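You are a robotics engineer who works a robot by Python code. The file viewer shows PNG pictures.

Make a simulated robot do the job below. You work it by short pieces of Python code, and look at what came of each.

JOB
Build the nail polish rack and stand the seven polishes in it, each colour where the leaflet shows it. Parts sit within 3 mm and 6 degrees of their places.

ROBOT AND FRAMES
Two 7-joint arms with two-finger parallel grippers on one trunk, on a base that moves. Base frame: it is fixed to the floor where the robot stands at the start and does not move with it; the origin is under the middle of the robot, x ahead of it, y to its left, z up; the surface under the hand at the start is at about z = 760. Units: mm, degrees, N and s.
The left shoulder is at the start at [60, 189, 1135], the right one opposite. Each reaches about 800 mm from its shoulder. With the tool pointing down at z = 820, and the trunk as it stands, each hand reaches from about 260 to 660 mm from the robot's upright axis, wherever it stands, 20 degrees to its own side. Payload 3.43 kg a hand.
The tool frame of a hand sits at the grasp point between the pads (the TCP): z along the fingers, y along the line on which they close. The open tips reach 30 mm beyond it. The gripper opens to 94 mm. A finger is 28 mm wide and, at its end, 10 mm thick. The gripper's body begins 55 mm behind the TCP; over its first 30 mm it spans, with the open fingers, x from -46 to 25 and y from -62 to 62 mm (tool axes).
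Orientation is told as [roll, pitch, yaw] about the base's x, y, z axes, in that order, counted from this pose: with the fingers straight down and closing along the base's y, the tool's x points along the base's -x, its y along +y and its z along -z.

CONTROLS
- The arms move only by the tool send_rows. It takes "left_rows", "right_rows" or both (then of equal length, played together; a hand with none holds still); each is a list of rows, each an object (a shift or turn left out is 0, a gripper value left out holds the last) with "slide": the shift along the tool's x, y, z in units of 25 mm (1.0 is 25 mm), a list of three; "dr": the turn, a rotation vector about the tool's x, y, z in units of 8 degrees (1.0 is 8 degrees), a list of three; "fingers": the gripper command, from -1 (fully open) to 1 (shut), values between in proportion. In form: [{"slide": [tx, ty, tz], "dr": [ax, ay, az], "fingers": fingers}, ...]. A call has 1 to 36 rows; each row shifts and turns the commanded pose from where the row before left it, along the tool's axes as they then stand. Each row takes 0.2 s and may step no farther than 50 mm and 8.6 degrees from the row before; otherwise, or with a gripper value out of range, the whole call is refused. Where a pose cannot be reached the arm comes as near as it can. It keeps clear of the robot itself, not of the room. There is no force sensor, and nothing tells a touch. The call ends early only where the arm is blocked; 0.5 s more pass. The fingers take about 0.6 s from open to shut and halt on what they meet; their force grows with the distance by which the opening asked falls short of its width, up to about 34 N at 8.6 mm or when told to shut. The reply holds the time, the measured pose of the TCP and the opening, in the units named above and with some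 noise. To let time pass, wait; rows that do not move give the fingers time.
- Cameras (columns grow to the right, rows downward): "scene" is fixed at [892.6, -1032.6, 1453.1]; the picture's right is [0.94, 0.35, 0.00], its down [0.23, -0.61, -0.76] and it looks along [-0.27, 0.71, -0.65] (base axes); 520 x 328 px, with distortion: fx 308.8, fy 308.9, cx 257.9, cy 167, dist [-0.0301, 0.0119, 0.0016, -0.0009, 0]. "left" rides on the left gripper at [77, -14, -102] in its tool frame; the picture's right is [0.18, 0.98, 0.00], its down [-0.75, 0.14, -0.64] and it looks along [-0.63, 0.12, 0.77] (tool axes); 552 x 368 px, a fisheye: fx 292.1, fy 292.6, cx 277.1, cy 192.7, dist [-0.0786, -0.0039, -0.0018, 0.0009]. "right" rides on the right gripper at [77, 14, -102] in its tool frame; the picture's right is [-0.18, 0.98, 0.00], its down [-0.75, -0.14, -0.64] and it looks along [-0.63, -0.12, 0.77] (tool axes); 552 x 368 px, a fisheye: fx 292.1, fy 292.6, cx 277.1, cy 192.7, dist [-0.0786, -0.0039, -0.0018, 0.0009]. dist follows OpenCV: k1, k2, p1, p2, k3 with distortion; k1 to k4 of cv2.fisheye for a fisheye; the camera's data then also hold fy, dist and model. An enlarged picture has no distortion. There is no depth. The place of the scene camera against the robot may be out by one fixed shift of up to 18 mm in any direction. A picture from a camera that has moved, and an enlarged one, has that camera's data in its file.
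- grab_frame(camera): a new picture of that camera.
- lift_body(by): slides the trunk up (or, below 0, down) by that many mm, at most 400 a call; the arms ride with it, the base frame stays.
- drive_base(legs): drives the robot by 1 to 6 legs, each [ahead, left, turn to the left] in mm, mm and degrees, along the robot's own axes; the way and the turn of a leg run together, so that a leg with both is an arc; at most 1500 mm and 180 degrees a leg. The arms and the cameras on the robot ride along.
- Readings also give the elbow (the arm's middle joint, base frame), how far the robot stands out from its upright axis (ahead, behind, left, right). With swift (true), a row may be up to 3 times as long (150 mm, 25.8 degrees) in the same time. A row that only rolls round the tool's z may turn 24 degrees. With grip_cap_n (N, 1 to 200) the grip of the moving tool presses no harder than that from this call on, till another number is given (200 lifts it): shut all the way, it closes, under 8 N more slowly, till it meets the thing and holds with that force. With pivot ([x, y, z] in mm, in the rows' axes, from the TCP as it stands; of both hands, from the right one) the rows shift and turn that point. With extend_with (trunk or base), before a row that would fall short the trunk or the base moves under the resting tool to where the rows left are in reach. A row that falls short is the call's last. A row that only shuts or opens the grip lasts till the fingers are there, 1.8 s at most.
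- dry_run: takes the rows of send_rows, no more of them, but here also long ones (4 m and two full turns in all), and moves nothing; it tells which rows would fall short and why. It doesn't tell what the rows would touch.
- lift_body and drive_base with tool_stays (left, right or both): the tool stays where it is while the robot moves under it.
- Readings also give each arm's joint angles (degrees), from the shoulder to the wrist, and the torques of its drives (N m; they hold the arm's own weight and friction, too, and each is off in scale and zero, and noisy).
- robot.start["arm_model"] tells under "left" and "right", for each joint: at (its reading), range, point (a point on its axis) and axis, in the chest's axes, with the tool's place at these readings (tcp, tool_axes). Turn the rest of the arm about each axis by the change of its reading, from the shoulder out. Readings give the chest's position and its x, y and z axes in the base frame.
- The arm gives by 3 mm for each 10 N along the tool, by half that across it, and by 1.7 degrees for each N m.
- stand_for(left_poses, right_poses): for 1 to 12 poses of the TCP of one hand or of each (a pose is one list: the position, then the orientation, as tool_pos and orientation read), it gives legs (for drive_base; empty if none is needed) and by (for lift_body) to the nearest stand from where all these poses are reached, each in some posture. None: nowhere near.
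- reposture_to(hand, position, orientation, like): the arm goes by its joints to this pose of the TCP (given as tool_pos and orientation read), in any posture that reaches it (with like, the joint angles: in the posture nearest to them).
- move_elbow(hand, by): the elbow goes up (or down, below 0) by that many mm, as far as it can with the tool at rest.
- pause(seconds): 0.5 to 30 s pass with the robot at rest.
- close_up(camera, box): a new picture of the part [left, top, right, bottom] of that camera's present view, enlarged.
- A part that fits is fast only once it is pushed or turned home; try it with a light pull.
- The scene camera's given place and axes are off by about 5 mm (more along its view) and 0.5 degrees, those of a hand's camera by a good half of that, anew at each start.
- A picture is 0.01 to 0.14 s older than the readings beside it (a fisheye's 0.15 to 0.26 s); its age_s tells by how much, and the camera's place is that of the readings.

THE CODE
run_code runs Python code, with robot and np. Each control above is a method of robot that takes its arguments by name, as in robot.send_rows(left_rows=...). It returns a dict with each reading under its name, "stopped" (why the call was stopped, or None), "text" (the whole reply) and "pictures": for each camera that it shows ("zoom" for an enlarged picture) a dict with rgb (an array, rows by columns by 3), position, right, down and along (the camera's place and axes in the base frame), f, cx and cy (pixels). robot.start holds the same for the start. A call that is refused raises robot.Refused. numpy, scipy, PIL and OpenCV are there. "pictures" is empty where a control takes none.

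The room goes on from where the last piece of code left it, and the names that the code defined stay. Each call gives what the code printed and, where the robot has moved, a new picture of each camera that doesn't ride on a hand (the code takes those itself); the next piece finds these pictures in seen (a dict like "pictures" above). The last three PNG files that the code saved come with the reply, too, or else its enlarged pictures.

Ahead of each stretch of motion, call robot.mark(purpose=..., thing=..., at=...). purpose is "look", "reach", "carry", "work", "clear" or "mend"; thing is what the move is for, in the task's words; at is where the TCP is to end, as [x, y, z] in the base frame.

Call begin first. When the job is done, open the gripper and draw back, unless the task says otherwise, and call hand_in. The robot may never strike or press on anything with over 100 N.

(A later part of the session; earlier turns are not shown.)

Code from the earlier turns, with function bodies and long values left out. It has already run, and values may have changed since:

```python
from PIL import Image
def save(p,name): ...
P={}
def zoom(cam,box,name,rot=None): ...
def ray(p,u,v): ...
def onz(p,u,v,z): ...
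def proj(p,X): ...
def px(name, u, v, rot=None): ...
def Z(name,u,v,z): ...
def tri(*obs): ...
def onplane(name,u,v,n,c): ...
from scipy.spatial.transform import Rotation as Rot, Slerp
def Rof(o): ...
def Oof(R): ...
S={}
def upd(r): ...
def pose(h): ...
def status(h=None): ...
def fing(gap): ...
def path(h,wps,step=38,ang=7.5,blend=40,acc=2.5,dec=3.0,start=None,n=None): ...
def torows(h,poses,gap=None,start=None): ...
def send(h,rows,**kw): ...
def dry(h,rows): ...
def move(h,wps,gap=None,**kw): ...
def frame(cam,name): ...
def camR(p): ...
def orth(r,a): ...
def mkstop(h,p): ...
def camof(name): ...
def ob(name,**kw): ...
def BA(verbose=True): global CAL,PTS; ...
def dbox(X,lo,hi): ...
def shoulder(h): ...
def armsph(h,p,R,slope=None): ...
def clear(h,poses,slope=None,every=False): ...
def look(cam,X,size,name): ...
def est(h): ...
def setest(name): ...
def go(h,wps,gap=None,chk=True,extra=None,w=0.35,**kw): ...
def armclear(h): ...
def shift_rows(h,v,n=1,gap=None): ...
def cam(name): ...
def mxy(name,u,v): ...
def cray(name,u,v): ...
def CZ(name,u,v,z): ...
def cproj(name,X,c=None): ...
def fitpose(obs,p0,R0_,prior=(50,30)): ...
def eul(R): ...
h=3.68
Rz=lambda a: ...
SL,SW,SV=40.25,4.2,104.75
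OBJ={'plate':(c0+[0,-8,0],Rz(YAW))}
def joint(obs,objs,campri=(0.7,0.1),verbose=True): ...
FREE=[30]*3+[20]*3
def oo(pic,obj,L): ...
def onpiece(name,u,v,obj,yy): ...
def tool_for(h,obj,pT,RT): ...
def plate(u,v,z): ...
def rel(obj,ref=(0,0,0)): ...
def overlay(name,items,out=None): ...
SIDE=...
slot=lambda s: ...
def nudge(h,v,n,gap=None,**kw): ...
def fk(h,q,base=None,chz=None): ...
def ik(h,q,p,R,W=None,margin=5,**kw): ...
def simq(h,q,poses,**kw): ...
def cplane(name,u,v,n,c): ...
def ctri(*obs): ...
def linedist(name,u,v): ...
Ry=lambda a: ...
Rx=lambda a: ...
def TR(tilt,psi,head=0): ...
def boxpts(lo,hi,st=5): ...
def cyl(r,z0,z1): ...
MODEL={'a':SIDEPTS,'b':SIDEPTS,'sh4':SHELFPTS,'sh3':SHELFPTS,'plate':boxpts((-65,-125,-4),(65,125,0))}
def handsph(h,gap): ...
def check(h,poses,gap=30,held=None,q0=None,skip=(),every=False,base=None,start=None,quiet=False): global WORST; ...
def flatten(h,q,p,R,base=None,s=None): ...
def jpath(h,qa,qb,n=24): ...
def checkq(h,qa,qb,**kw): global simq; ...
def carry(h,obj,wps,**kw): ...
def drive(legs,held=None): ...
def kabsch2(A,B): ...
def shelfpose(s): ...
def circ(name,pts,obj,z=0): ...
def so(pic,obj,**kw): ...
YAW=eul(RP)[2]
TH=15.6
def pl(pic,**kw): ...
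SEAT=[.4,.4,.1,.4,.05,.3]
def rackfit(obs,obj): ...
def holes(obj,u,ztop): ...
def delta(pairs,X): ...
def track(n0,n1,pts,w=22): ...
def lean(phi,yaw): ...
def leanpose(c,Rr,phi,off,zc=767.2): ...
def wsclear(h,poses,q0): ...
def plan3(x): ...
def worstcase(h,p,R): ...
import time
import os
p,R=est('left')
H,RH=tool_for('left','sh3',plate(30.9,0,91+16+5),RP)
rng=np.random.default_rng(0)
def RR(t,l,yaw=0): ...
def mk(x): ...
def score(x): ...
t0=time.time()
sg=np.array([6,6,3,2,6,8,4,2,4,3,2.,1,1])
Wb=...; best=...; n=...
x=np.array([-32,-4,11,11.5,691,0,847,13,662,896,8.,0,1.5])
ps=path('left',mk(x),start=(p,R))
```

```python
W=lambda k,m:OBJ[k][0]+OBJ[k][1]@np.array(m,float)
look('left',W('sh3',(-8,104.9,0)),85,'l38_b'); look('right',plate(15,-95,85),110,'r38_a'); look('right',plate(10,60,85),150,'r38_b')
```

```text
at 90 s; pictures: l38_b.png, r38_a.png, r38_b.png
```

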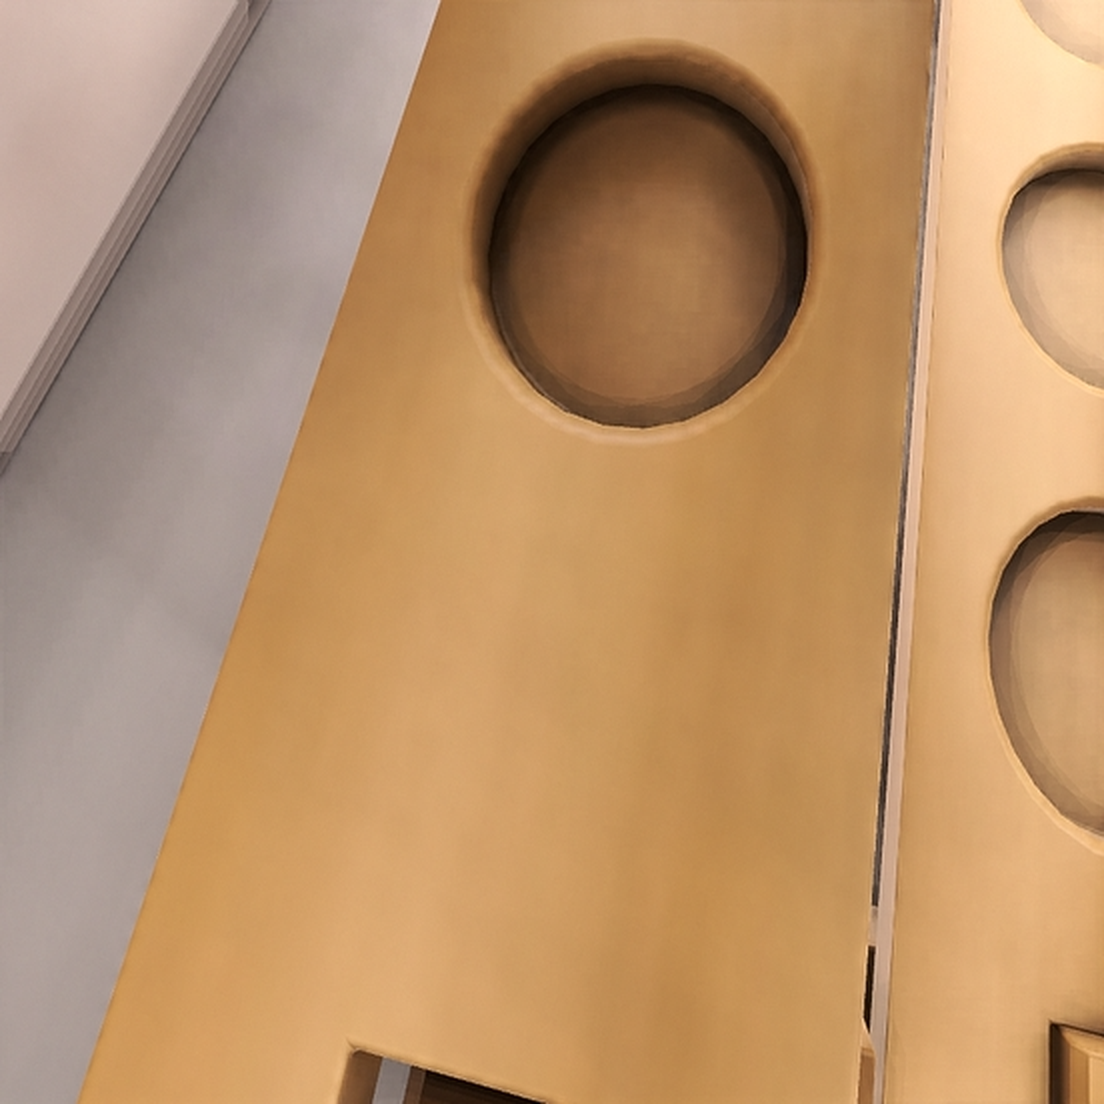

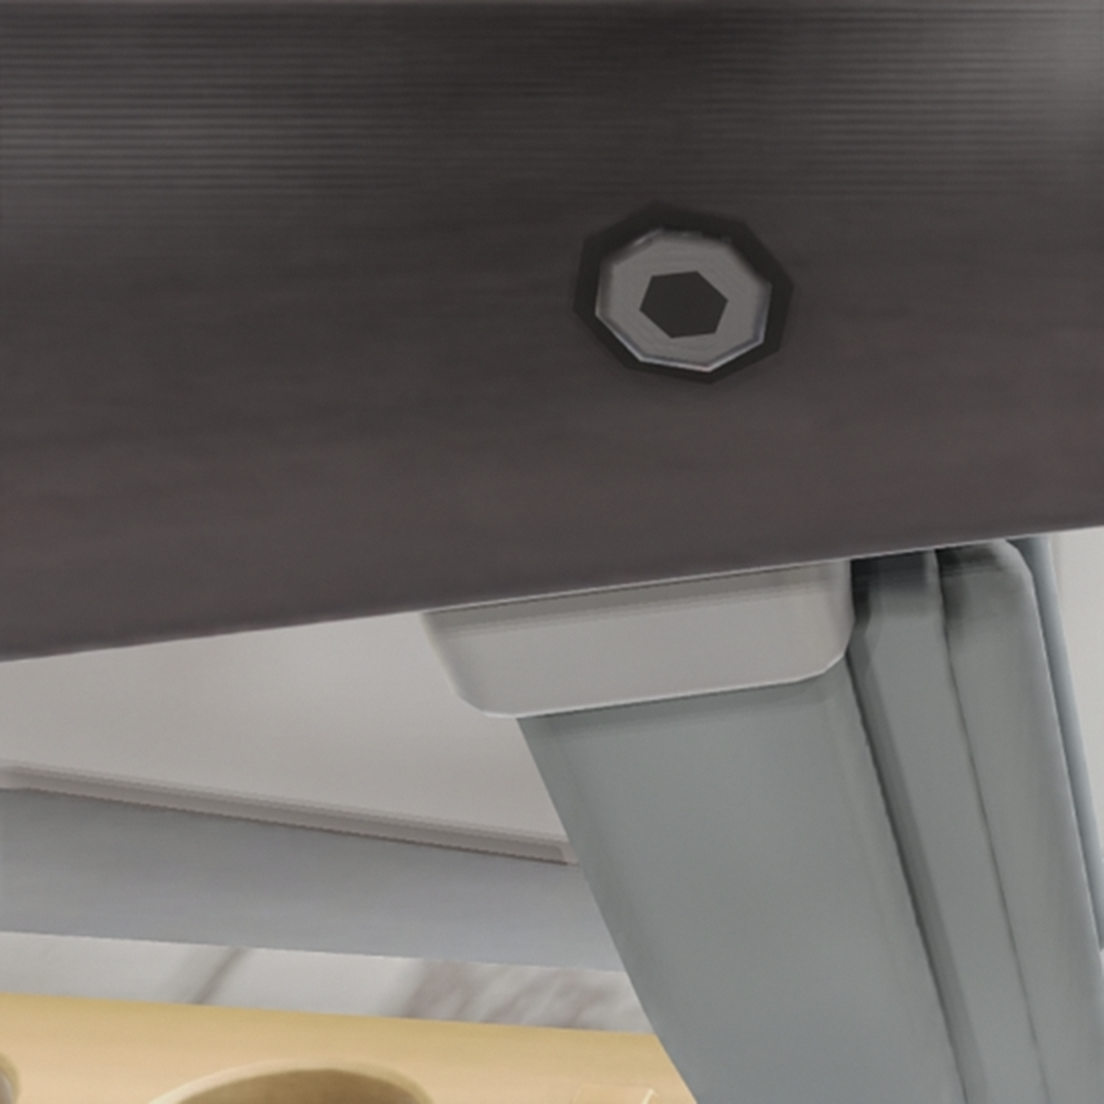

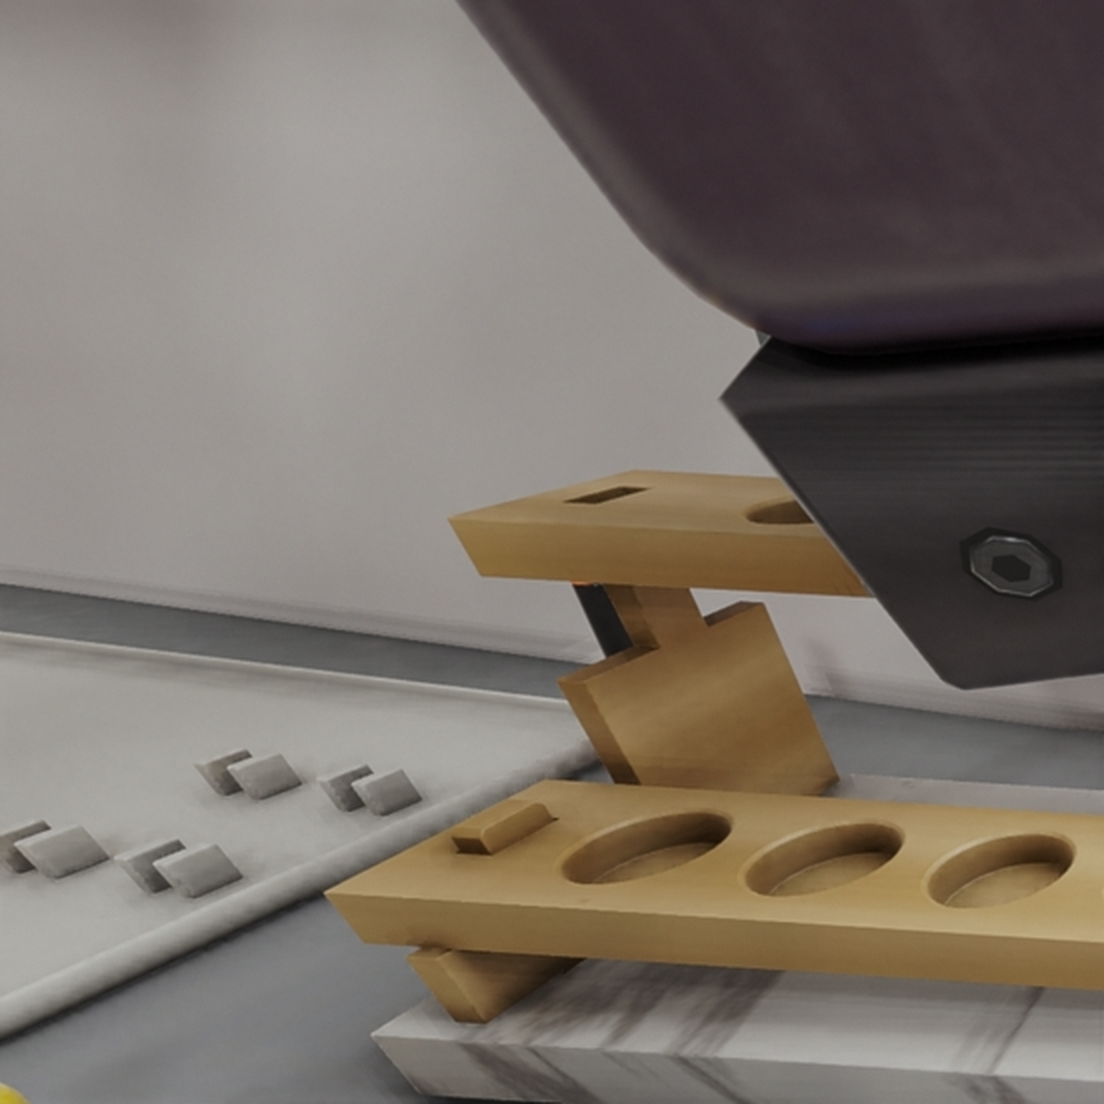

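```python
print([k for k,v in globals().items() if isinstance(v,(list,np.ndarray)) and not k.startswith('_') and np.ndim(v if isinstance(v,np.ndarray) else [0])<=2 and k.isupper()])
M=MODEL['a']; print(M.min(0),M.max(0)); T=M[np.abs(M[:,2]-67.4)<1.5]; print(T.min(0),T.max(0))
frame('left','l38_f'); frame('right','r38_f')
zoom('left',[120,0,330,140],'l38_c'); P['l38_c']['tool']={k:pose(k) for k in('left','right')}; P['l38_c']['cam']='left'; P['l38_c']['gap']={k:S[k+'_finger_gap'] for k in('left','right')}
```

```text
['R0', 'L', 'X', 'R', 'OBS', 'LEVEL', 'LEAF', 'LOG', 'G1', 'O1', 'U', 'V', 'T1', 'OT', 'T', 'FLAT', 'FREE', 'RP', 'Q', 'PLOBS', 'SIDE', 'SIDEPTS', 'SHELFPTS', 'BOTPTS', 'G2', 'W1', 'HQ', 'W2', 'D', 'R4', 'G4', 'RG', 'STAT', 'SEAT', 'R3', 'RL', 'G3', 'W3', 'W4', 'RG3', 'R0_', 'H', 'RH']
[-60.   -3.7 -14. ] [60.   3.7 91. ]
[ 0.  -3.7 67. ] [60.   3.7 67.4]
at 90 s; pictures: l38_f.png, r38_f.png, l38_c.png
```

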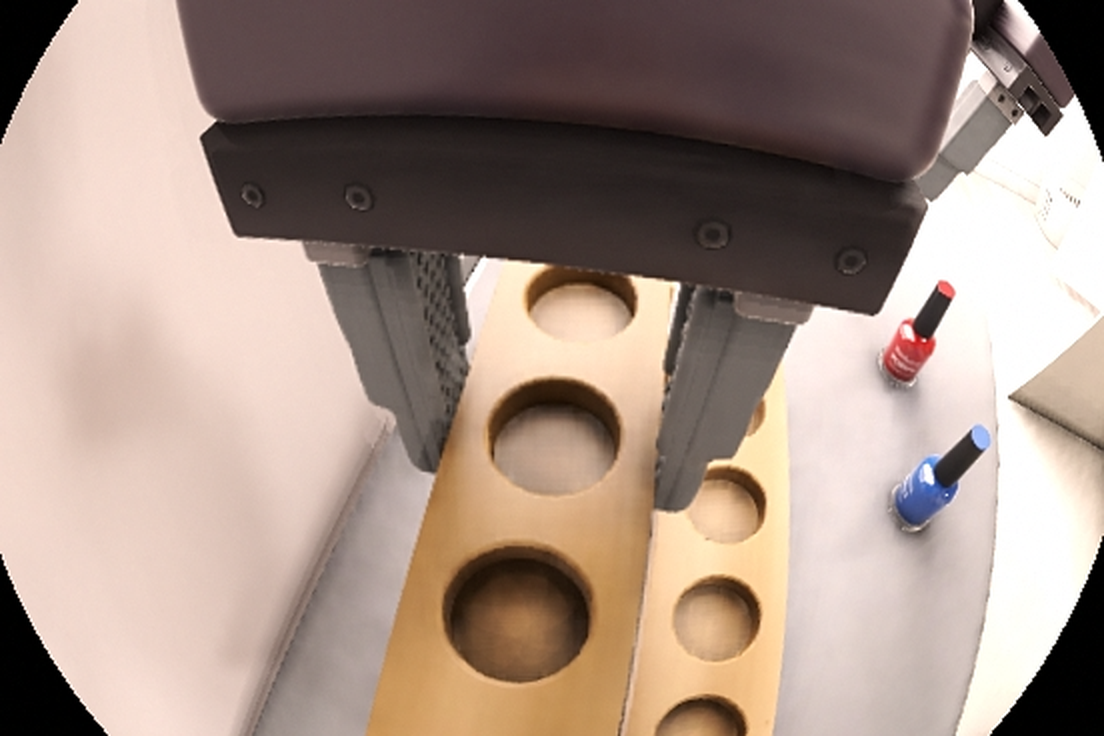

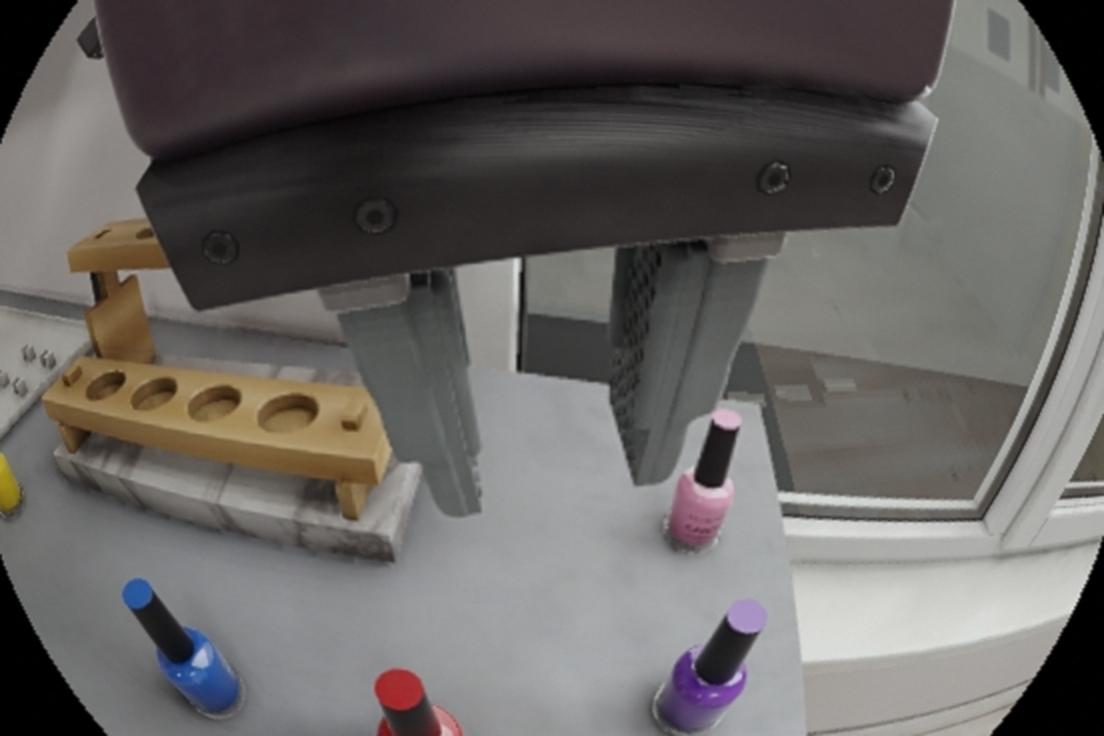

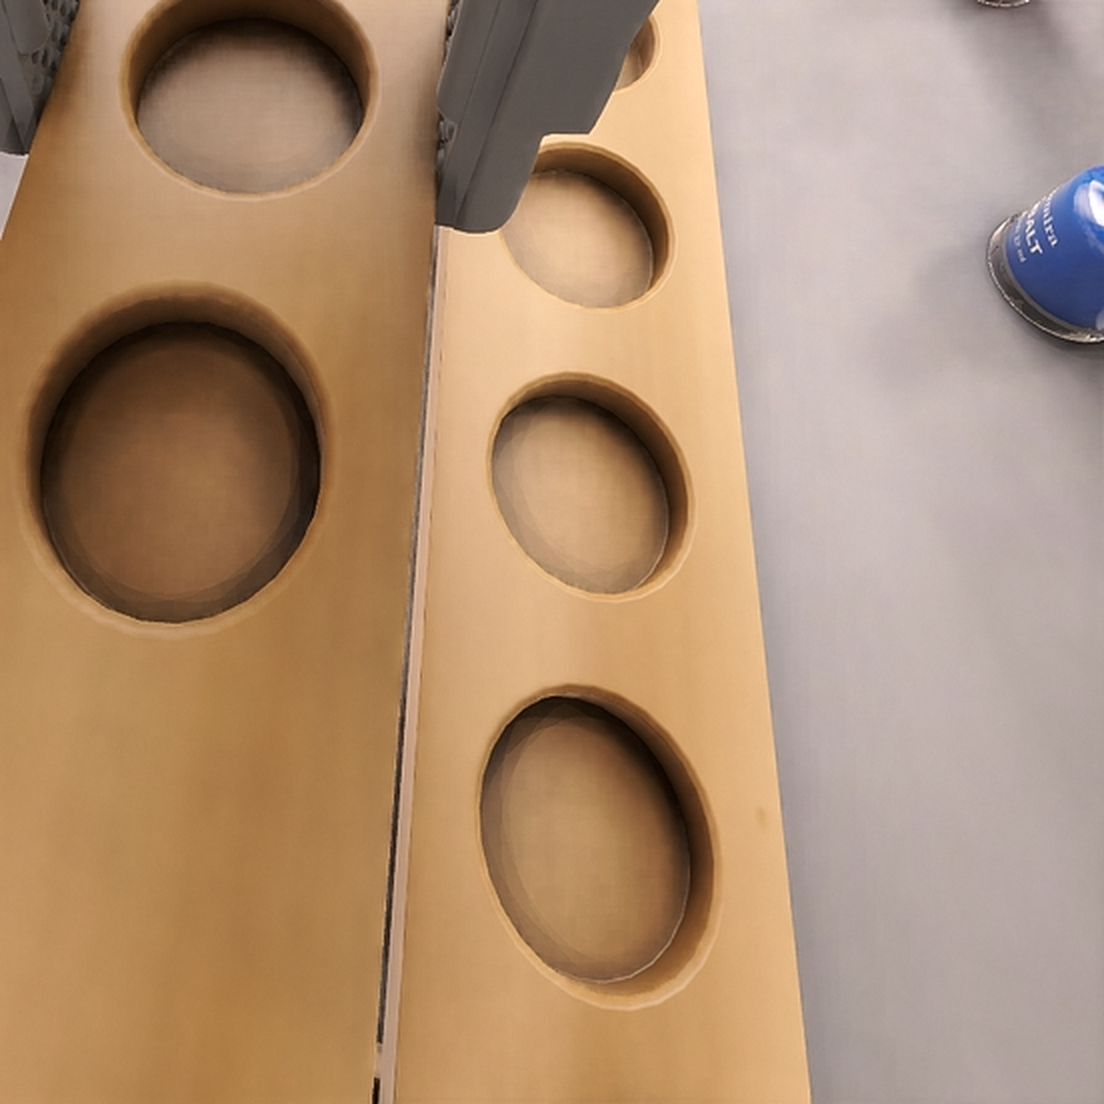

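```python
print(SIDE)
obs=so('l38_a','sh3',fBR=(500,923),fFR=(673,970),fBL=(464,1081))+so('l38_a','sh4',fBR=(988,909),fBL=(986,1001))
obs+=so('s38_b','sh3',FR=(244,336),BR=(689,415),nFL=(409,227),nBL=(556,253),nBR=(549,312),nFR=(402,287))+oo('s38_b','sh3',[((-25.9,-121.4,-TH),(233,422)),((25.9,-121.4,-TH),(671,502))])
obs+=oo('s38_b','b',[((0,-h,67.4),(171,482)),((0,h,67.4),(177,437)),((23,-h,67.4),(359,514)),((38.8,-h,67.4),(488,538)),((60,-h,67.4),(657,570)),((38.8,h,67.4),(494,492))])
obs+=so('r38_b','sh3',FL=(448,519),BL=(635,470),fFL=(565,503),fBR=(651,488))+oo('r38_b','sh3',[((-25.9,121.4,-TH),(481,575))])
obs+=oo('r38_b','a',[((0,h,67.4),(557,679)),((0,-h,67.4),(581,684)),((23,-h,67.4),(661,648)),((38.8,-h,67.4),(708,625)),((60,-h,67.4),(764,603))])
obs+=so('r38_b','sh4',FL=(327,893),BL=(545,781))+pl('r38_b',FL=(371,1035))
obs+=so('s38','sh4',FL=(340,161),FR=(225,623))
RP=OBJ['plate'][1]
O=joint(obs,{'plate':OBJ['plate']+([.5,.5,.05,.01,.01,.2],),'a':(plate(0,SV,0),RP,SEAT),'b':(plate(0,-SV,0),RP,SEAT),'sh4':(plate(-30.9,0,37),RP,[.4,.4,.2,.1,.1,.2]),'sh3':OBJ['sh3']+(FREE,)})
OBJ.update(O); rel('a',(0,SV,0)); rel('b',(0,-SV,0)); rel('sh4',(-30.9,0,37)); holes('sh3',30.9,91)
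hole=lambda v,z:[(-8.45,v-4.4,z),(8.45,v-4.4,z),(8.45,v+4.4,z),(-8.45,v+4.4,z)]
tab=lambda u,z:[(u-7.9,-h,z),(u+7.9,-h,z),(u+7.9,h,z),(u-7.9,h,z)]
overlay('l38_a',[('sh3',hole(104.9,0),(0,255,0)),('sh3',hole(104.9,-TH),(0,255,255)),('a',tab(30.9,89),(0,0,255)),('a',tab(-30.9,43),(0,0,255)),('sh4',hole(104.9,0),(0,255,0))])
im=Image.open('l38_a_o.png').crop((420,850,1104,1104)); im.resize((im.width*2,im.height*2),Image.LANCZOS).save('l38_crop.png')
```

```text
[(-60, 0), (-39.8, 0), (-39.8, -12.7), (-38.5, -14), (38.5, -14), (39.8, -12.7), (39.8, 0), (60, 0), (60, 67.4), (38.8, 67.4), (38.8, 89), (23, 89), (23, 67.4), (0, 67.4), (0, 21.4), (-23, 21.4), (-23, 43), (-38.8, 43), (-38.8, 21.4), (-60, 21.4)]
rms px 2.24 [('l38_a', (-8.45, 100.5, 0), array([-4. ,  2.4])), ('l38_a', (8.45, 109.3, 0), array([  2.2, -12.3])), ('s38_b', (-8.45, -100.5, 0), array([1.7, 4. ])), ('s38_b', (60, -3.68, 67.4), array([ 4. , -0.6]))]
plate [ 802.48 -419.32  783.6 ] [ 0.  -0.   7.5] sd [0.4  0.46 0.05 0.01 0.01 0.19]
a [ 789.05 -315.2   783.63] [-0.04  0.01  7.38] sd [0.35 0.37 0.1  0.35 0.05 0.28]
b [ 816.4  -522.84  783.6 ] [-0.17  0.03  7.48] sd [0.13 0.33 0.1  0.29 0.05 0.22]
sh4 [ 771.99 -422.56  820.75] [0.04 0.01 7.34] sd [0.28 0.4  0.22 0.1  0.1  0.14]
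sh3 [ 834.73 -416.17  894.96] [-0.73  0.38  7.76] sd [0.22 0.48 0.4  0.15 0.32 0.12]
a in plate frame, less aim: [0.28 0.23 0.03] angles [-0.05  0.01 -0.12]
b in plate frame, less aim: [0.3  0.29 0.01] angles [-0.17  0.03 -0.01]
sh4 in plate frame, less aim: [0.25 0.76 0.15] angles [ 0.04  0.01 -0.16]
hole - tab top: left [ 0.61 -1.37  3.39] right [ 1.53 -1.98  6.11] angles [-0.73  0.39  0.26]
at 90 s; pictures: l38_a_o.png, l38_crop.png
```

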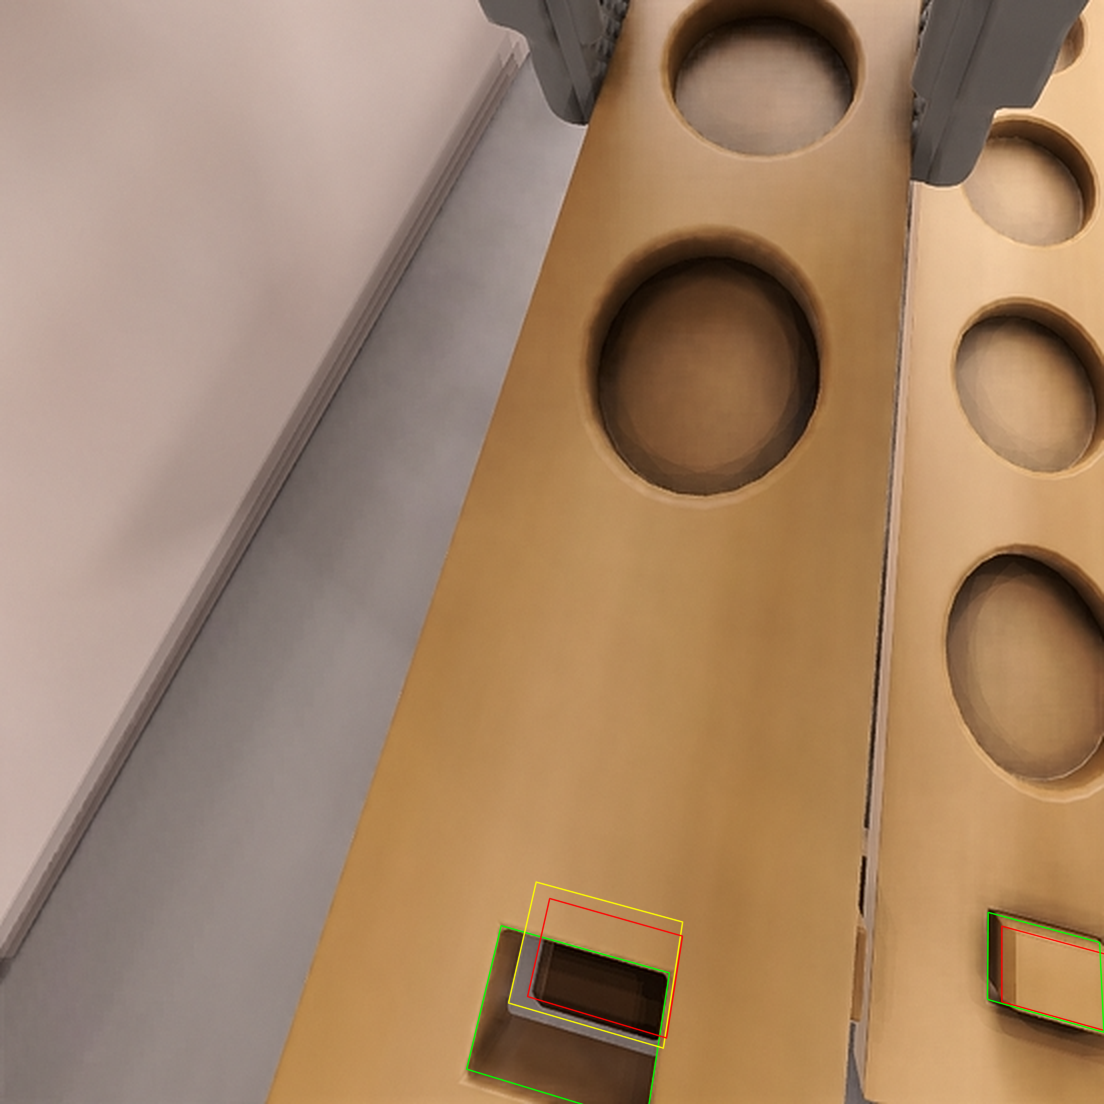

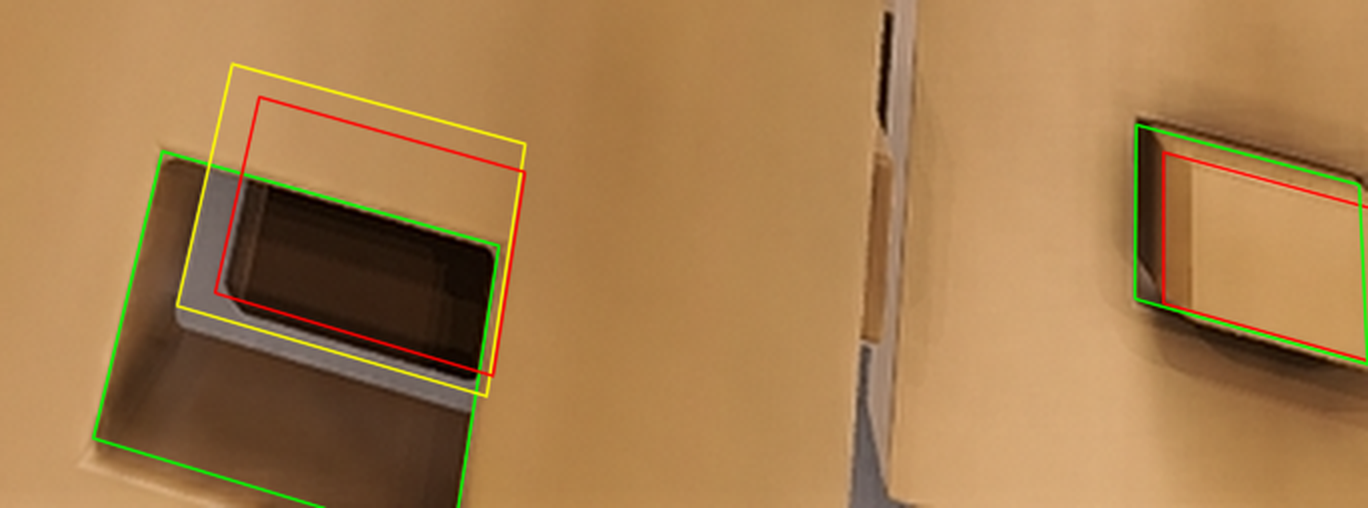

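```python
obs=[o for o in obs if not (o[0]=='l38_a' and o[1]=='sh3')]+so('l38_a','sh3',fBR=(501,927),fFR=(670,972),fBL=(467,1075))+oo('l38_a','sh3',[((8.45,109.3,-TH),(507,1012))])+oo('l38_a','a',[((38.8,h,89),(531,1002))])
O=joint(obs,{'plate':OBJ['plate']+([.5,.5,.05,.01,.01,.2],),'a':(plate(0,SV,0),RP,SEAT),'b':(plate(0,-SV,0),RP,SEAT),'sh4':(plate(-30.9,0,37),RP,[.4,.4,.2,.1,.1,.2]),'sh3':OBJ['sh3']+(FREE,)})
OBJ.update(O); RP=OBJ['plate'][1]; dA,dB=holes('sh3',30.9,91); setest('l38_a')
mid=(W('a',(30.9,0,91))+W('b',(30.9,0,91)))/2; d=W('a',(30.9,0,91))-W('b',(30.9,0,91)); yw=np.degrees(np.arctan2(-d[0],d[1])); print(mid,yw)
RT=Rz(yw)@Rx(-0.15)@Ry(0.1)
H2,RH2=tool_for('left','sh3',mid+[0,0,TH+1.5],RT); print(H2-est('left')[0],Rot.from_matrix(RH2@est('left')[1].T).as_rotvec(degrees=True))
robot.mark(purpose='carry',thing='upper shelf',at=[float(v) for v in H2])
carry('left','sh3',[(H2,RH2)],n=2,extra=[{}],w=0)
look('left',plate(30.9,104.75,91),130,'l39_a'); look('scene',plate(30.9,-104.75,91),130,'s39_b'); look('right',plate(10,60,85),150,'r39_b')
```

```text
rms px 1.79 [('s38_b', (-8.45, -100.5, 0), array([1.8, 4.2])), ('s38_b', (60, -3.68, 67.4), array([ 4.1, -0.5])), ('l38_a', (-8.45, 100.5, 0), array([-1.1,  5.3])), ('l38_a', (8.45, 109.3, -15.6), array([ 1.4, -5. ]))]
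plate [ 802.42 -419.45  783.6 ] [ 0.   -0.    7.54] sd [0.39 0.45 0.05 0.01 0.01 0.18]
a [ 788.87 -315.35  783.63] [-0.25  0.03  7.46] sd [0.3  0.36 0.1  0.31 0.05 0.27]
b [ 816.4  -522.95  783.6 ] [-0.25  0.04  7.5 ] sd [0.13 0.34 0.1  0.3  0.05 0.22]
sh4 [ 771.97 -422.62  820.75] [0.04 0.01 7.34] sd [0.27 0.4  0.22 0.1  0.1  0.14]
sh3 [ 834.77 -415.88  894.74] [-0.67  0.33  7.72] sd [0.17 0.41 0.35 0.14 0.3  0.09]
hole - tab top: left [ 0.94 -1.33  3.31] right [ 1.54 -1.72  5.79] angles [-0.67  0.34  0.18]
[ 833.3 -414.7  874.6] 7.556059036418284
[-1.6  1.  -3.1] [ 0.5 -0.2 -0.2]
reading - aim [-0.69  2.16  1.21] [ 0.17 -0.07  0.1 ] rows 2
t 90.8 stopped None base [276.2, -440.5, 0.2] chest [278.9, -443.7, 1133.1]
left [832.8, -416.1, 909.9] [0.1, 2.1, -82.8] gap 51.4 q [-19.0, 55.1, 12.0, 60.7, -2.5, 52.9, -62.3] elbow [609.6, -350.4, 1255.0] tau [1.28, -23.38, -9.65, -4.69, -0.15, -0.07, 0.3]
forearm slope 37.8
at 91 s; pictures: scene, l39_a.png, s39_b.png, r39_b.png
```

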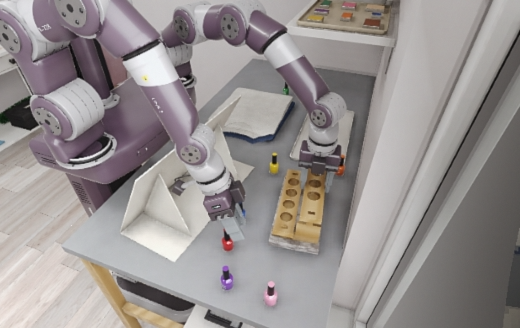

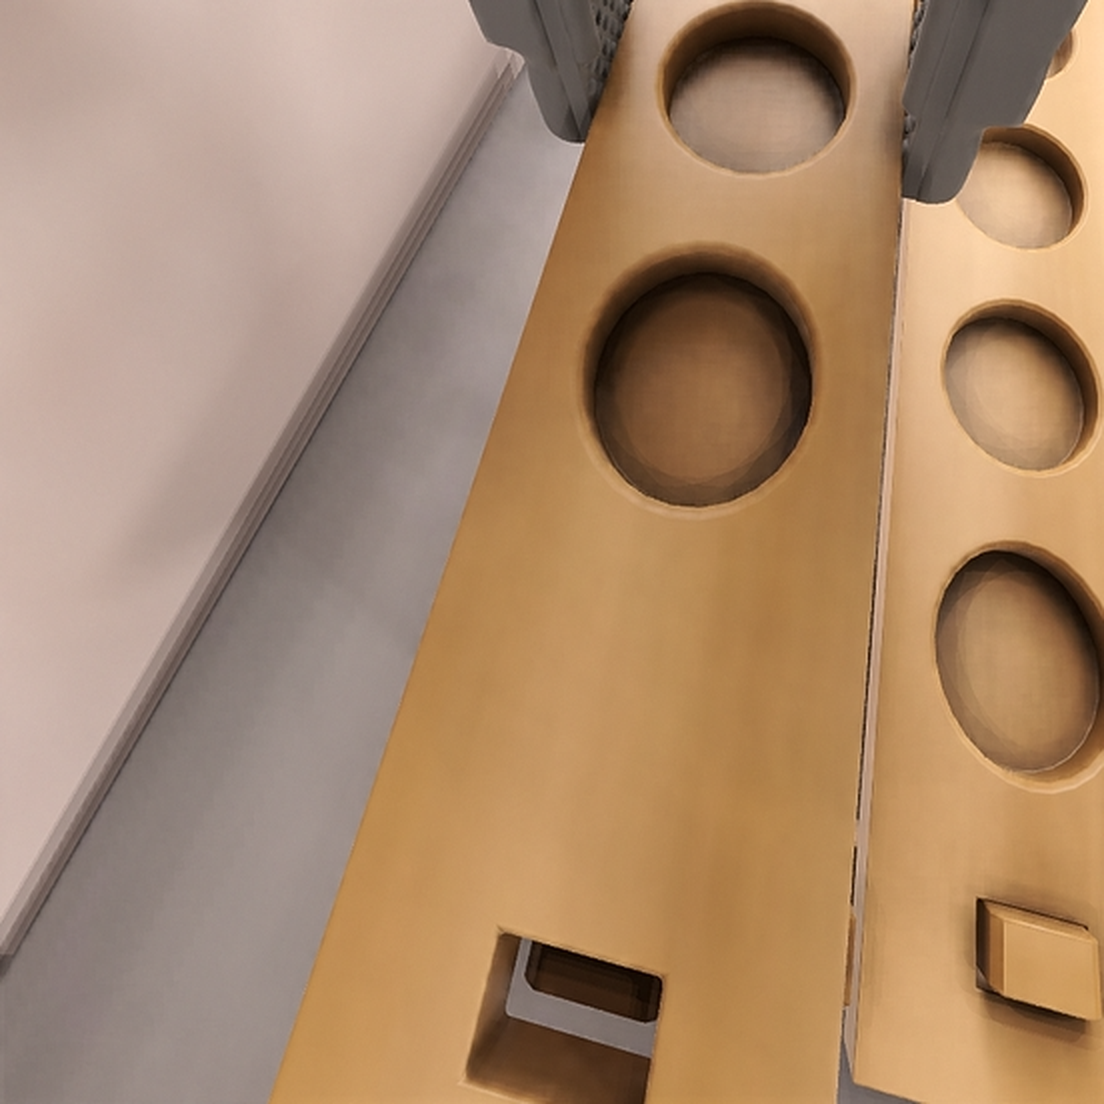

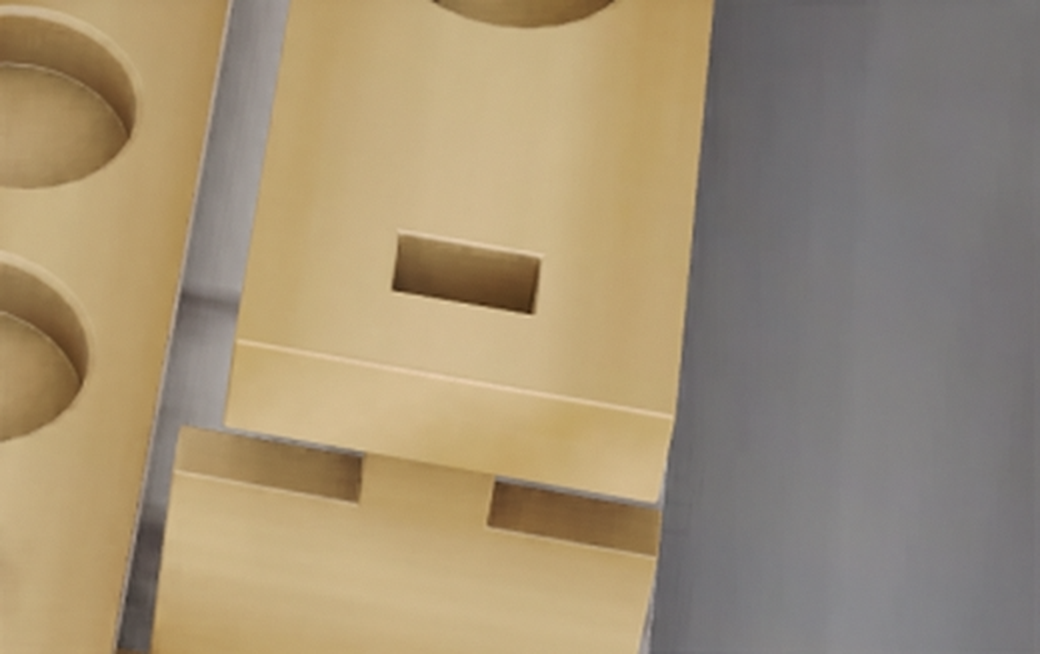

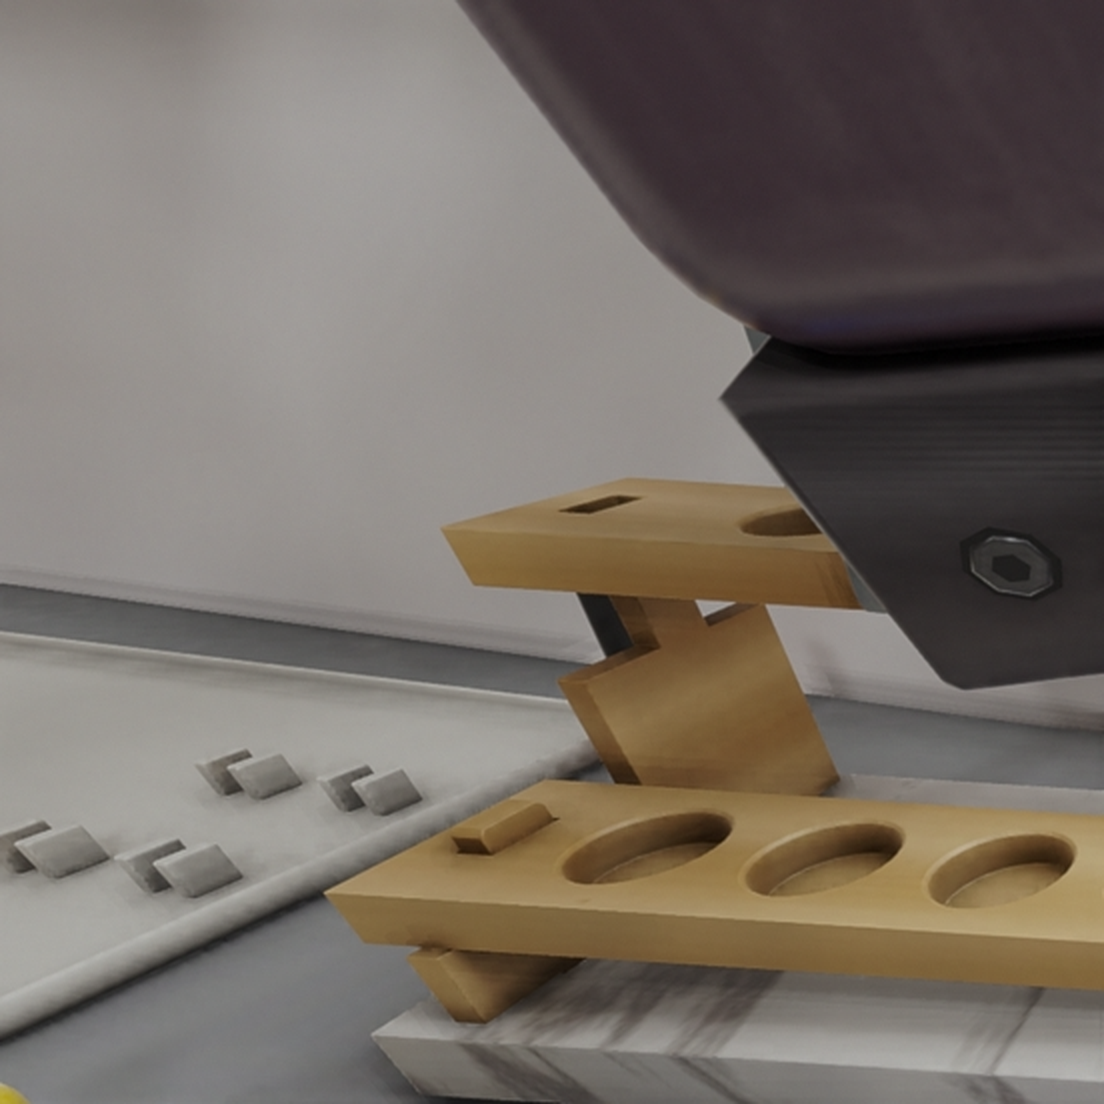

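```python
obs2=so('l39_a','sh3',fBR=(500,931),fFR=(665,976),fBL=(467,1076))+oo('l39_a','sh3',[((8.45,109.3,-TH),(505,1014))])+oo('l39_a','a',[((38.8,h,89),(522,987)),((23,h,89),(655,1025))])+so('l39_a','sh4',fBR=(976,898),fBL=(975,988),BL=(855,1083))
obs2+=so('s39_b','sh3',FR=(237,340),BR=(672,417),nFL=(398,232),nBL=(543,256),nBR=(535,315),nFR=(391,291))+oo('s39_b','sh3',[((-25.9,-121.4,-TH),(225,424)),((25.9,-121.4,-TH),(656,502))])
obs2+=oo('s39_b','b',[((0,-h,67.4),(175,471)),((0,h,67.4),(181,426)),((23,-h,67.4),(359,503)),((38.8,-h,67.4),(488,526)),((60,-h,67.4),(657,557)),((38.8,h,67.4),(494,480))])
obs2+=so('r39_b','sh3',FL=(440,528),BL=(629,477),fFL=(558,512),fBR=(643,497))+oo('r39_b','sh3',[((-25.9,121.4,-TH),(474,584))])
obs2+=oo('r39_b','a',[((0,h,67.4),(557,679)),((0,-h,67.4),(581,684)),((23,-h,67.4),(661,648)),((38.8,-h,67.4),(708,625)),((60,-h,67.4),(764,603))])
obs2+=so('r39_b','sh4',FL=(327,893),BL=(545,781))+pl('r39_b',FL=(371,1035))
O=joint(obs2,{'plate':OBJ['plate']+([.5,.5,.05,.01,.01,.2],),'a':(plate(0,SV,0),RP,SEAT),'b':(plate(0,-SV,0),RP,SEAT),'sh4':(plate(-30.9,0,37),RP,[.4,.4,.2,.1,.1,.2]),'sh3':OBJ['sh3']+(FREE,)})
OBJ.update(O); RP=OBJ['plate'][1]; dA,dB=holes('sh3',30.9,91)
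overlay('l39_a',[('sh3',hole(104.9,0),(0,255,0)),('sh3',hole(104.9,-TH),(0,255,255)),('a',tab(30.9,89),(0,0,255)),('a',tab(-30.9,43),(0,0,255)),('sh4',hole(104.9,0),(0,255,0))])
im=Image.open('l39_a_o.png').crop((420,850,1104,1104)); im.resize((im.width*2,im.height*2),Image.LANCZOS).save('l39_crop.png'); os.remove('l39_a_o.png')
```

```text
rms px 1.78 [('l39_a', (-8.45, 100.5, 0), array([-0.5,  4.6])), ('l39_a', (8.45, 109.3, -15.6), array([ 2.5, -3.6])), ('l39_a', (8.45, 100.5, 0), array([0.6, 3.7])), ('s39_b', (25.9, -121.4, 0), array([ 3.9, -0.8])), ('r39_b', (8.45, 100.5, 0), array([ 3.8, -0.8]))]
plate [ 802.27 -419.49  783.59] [ 0.  -0.   7.6] sd [0.41 0.45 0.05 0.01 0.01 0.19]
a [ 788.72 -315.46  783.62] [-0.34  0.04  7.58] sd [0.3  0.38 0.1  0.35 0.05 0.26]
b [ 816.45 -523.02  783.6 ] [-0.29  0.04  7.61] sd [0.12 0.36 0.1  0.32 0.05 0.23]
sh4 [ 771.98 -422.44  820.7 ] [ 0.06 -0.01  7.56] sd [0.33 0.55 0.2  0.1  0.1  0.16]
sh3 [ 833.31 -414.46  891.42] [-0.06  0.24  7.8 ] sd [0.17 0.53 0.4  0.17 0.31 0.09]
hole - tab top: left [-0.3   0.32  1.12] right [ 0.4  -0.01  1.36] angles [-0.07  0.24  0.2 ]
at 91 s; pictures: l39_crop.png
```

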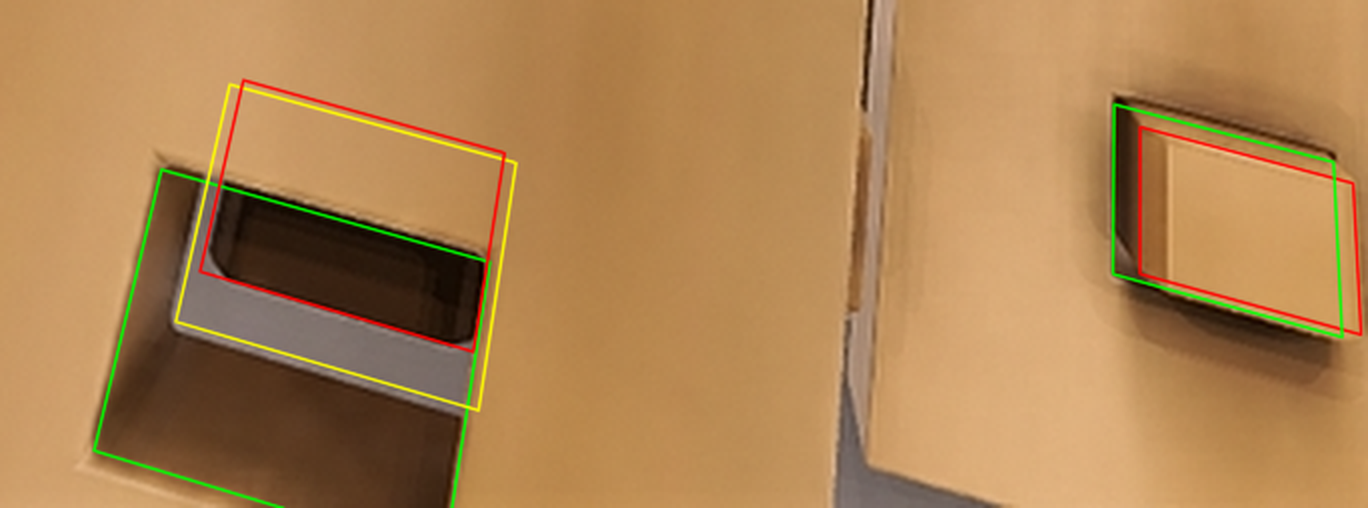

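```python
setest('l39_a')
robot.mark(purpose='carry',thing='upper shelf',at=[float(v) for v in est('left')[0]+[0,-0.2,-24.8]])
r=send('left',shift_rows('left',[0,-0.2,-10],3)); status('left')
look('scene',plate(30.9,-104.75,91),130,'s40_b'); look('right',plate(10,60,85),150,'r40_b')
print(track('s39_b','s40_b',[(237,340),(672,417),(398,232),(175,471)]),track('r39_b','r40_b',[(440,528),(629,477),(327,893)]))
```

```text
t 91.7 stopped None base [276.2, -440.5, 0.2] chest [278.5, -443.8, 1133.2]
left [834.0, -418.1, 900.8] [0.1, 2.9, -82.8] gap 51.5 q [-19.3, 56.3, 12.1, 60.0, -3.4, 52.8, -61.4] elbow [612.3, -350.6, 1246.1] tau [1.28, -21.18, -8.77, -4.38, 0.18, -0.4, 0.24]
[(-3.0, -6.1, 0.88), (-2.0, -13.9, 0.98), (35.3, -37.1, -0.0), (0.3, -9.0, 0.95)] [(-0.1, -0.9, 0.99), (0.2, 1.2, 0.96), (0.9, -0.7, 0.99)]
at 92 s; pictures: scene, s40_b.png, r40_b.png
```

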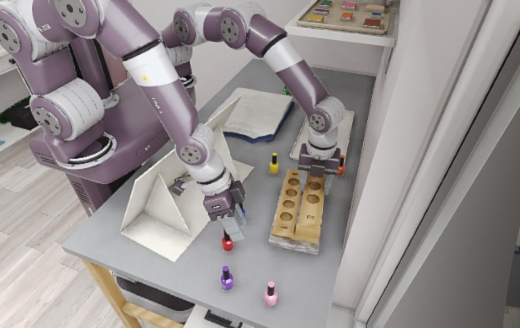

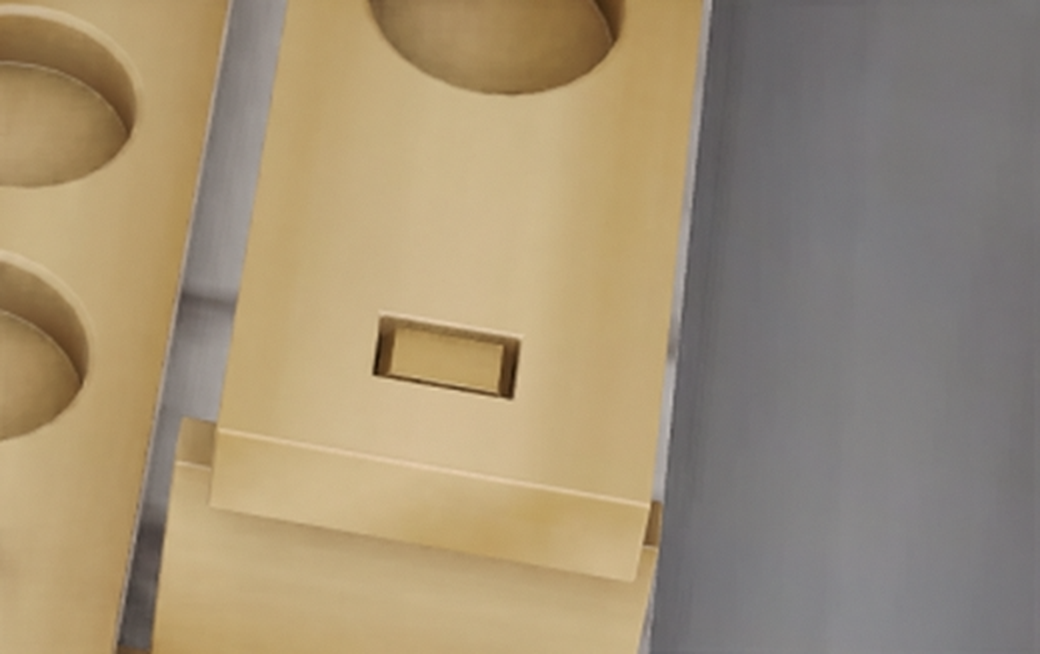

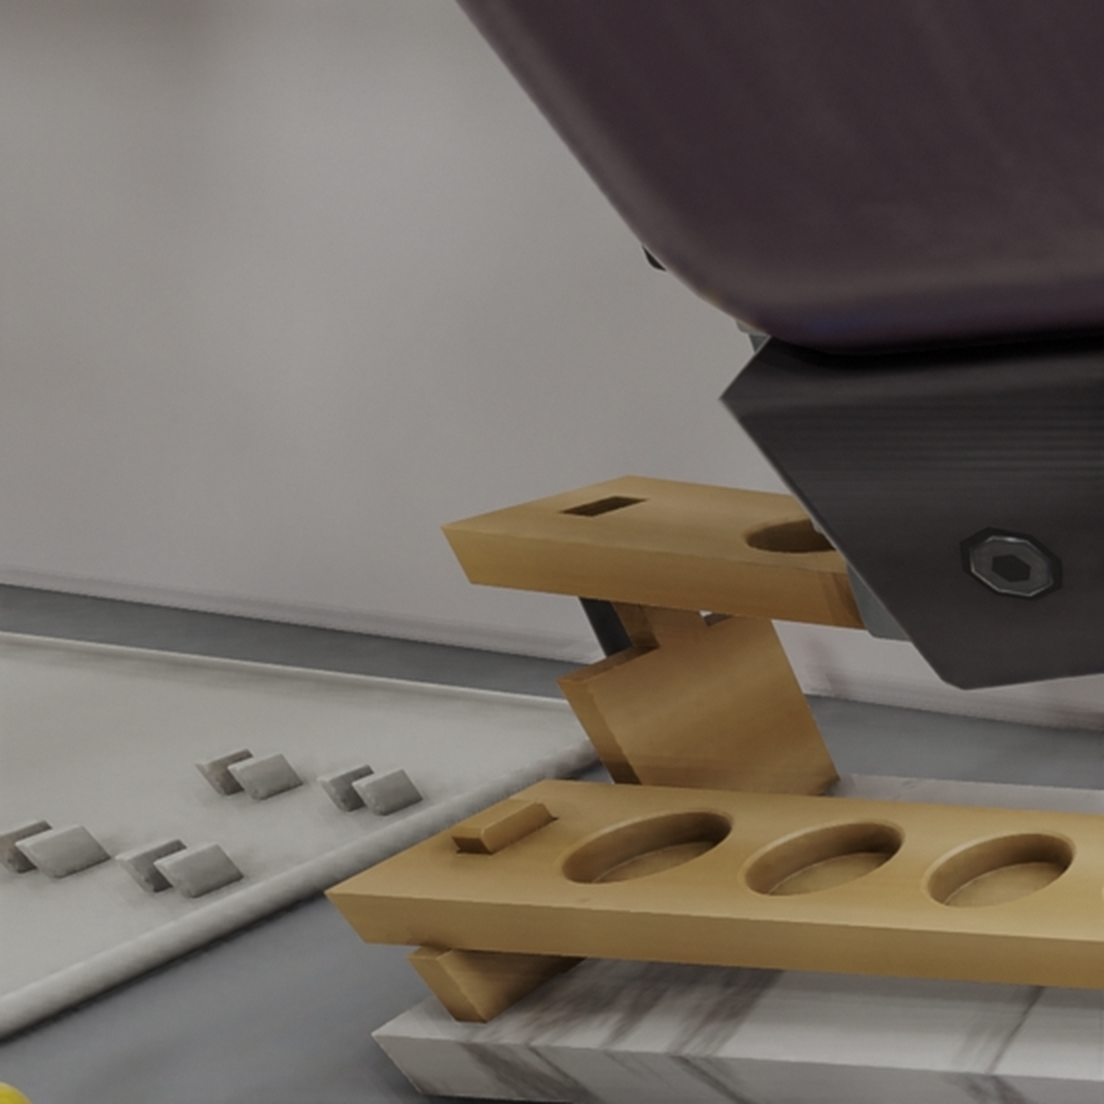

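```python
look('left',plate(30.9,104.75,91),130,'l40_a')
im=Image.open('l40_a.png').crop((400,800,900,1104)); im.resize((im.width*2,im.height*2),Image.LANCZOS).save('l40_crop.png')
look('right',plate(25,104,85),80,'r40_c')
```

```text
at 92 s; pictures: l40_a.png, l40_crop.png, r40_c.png
```

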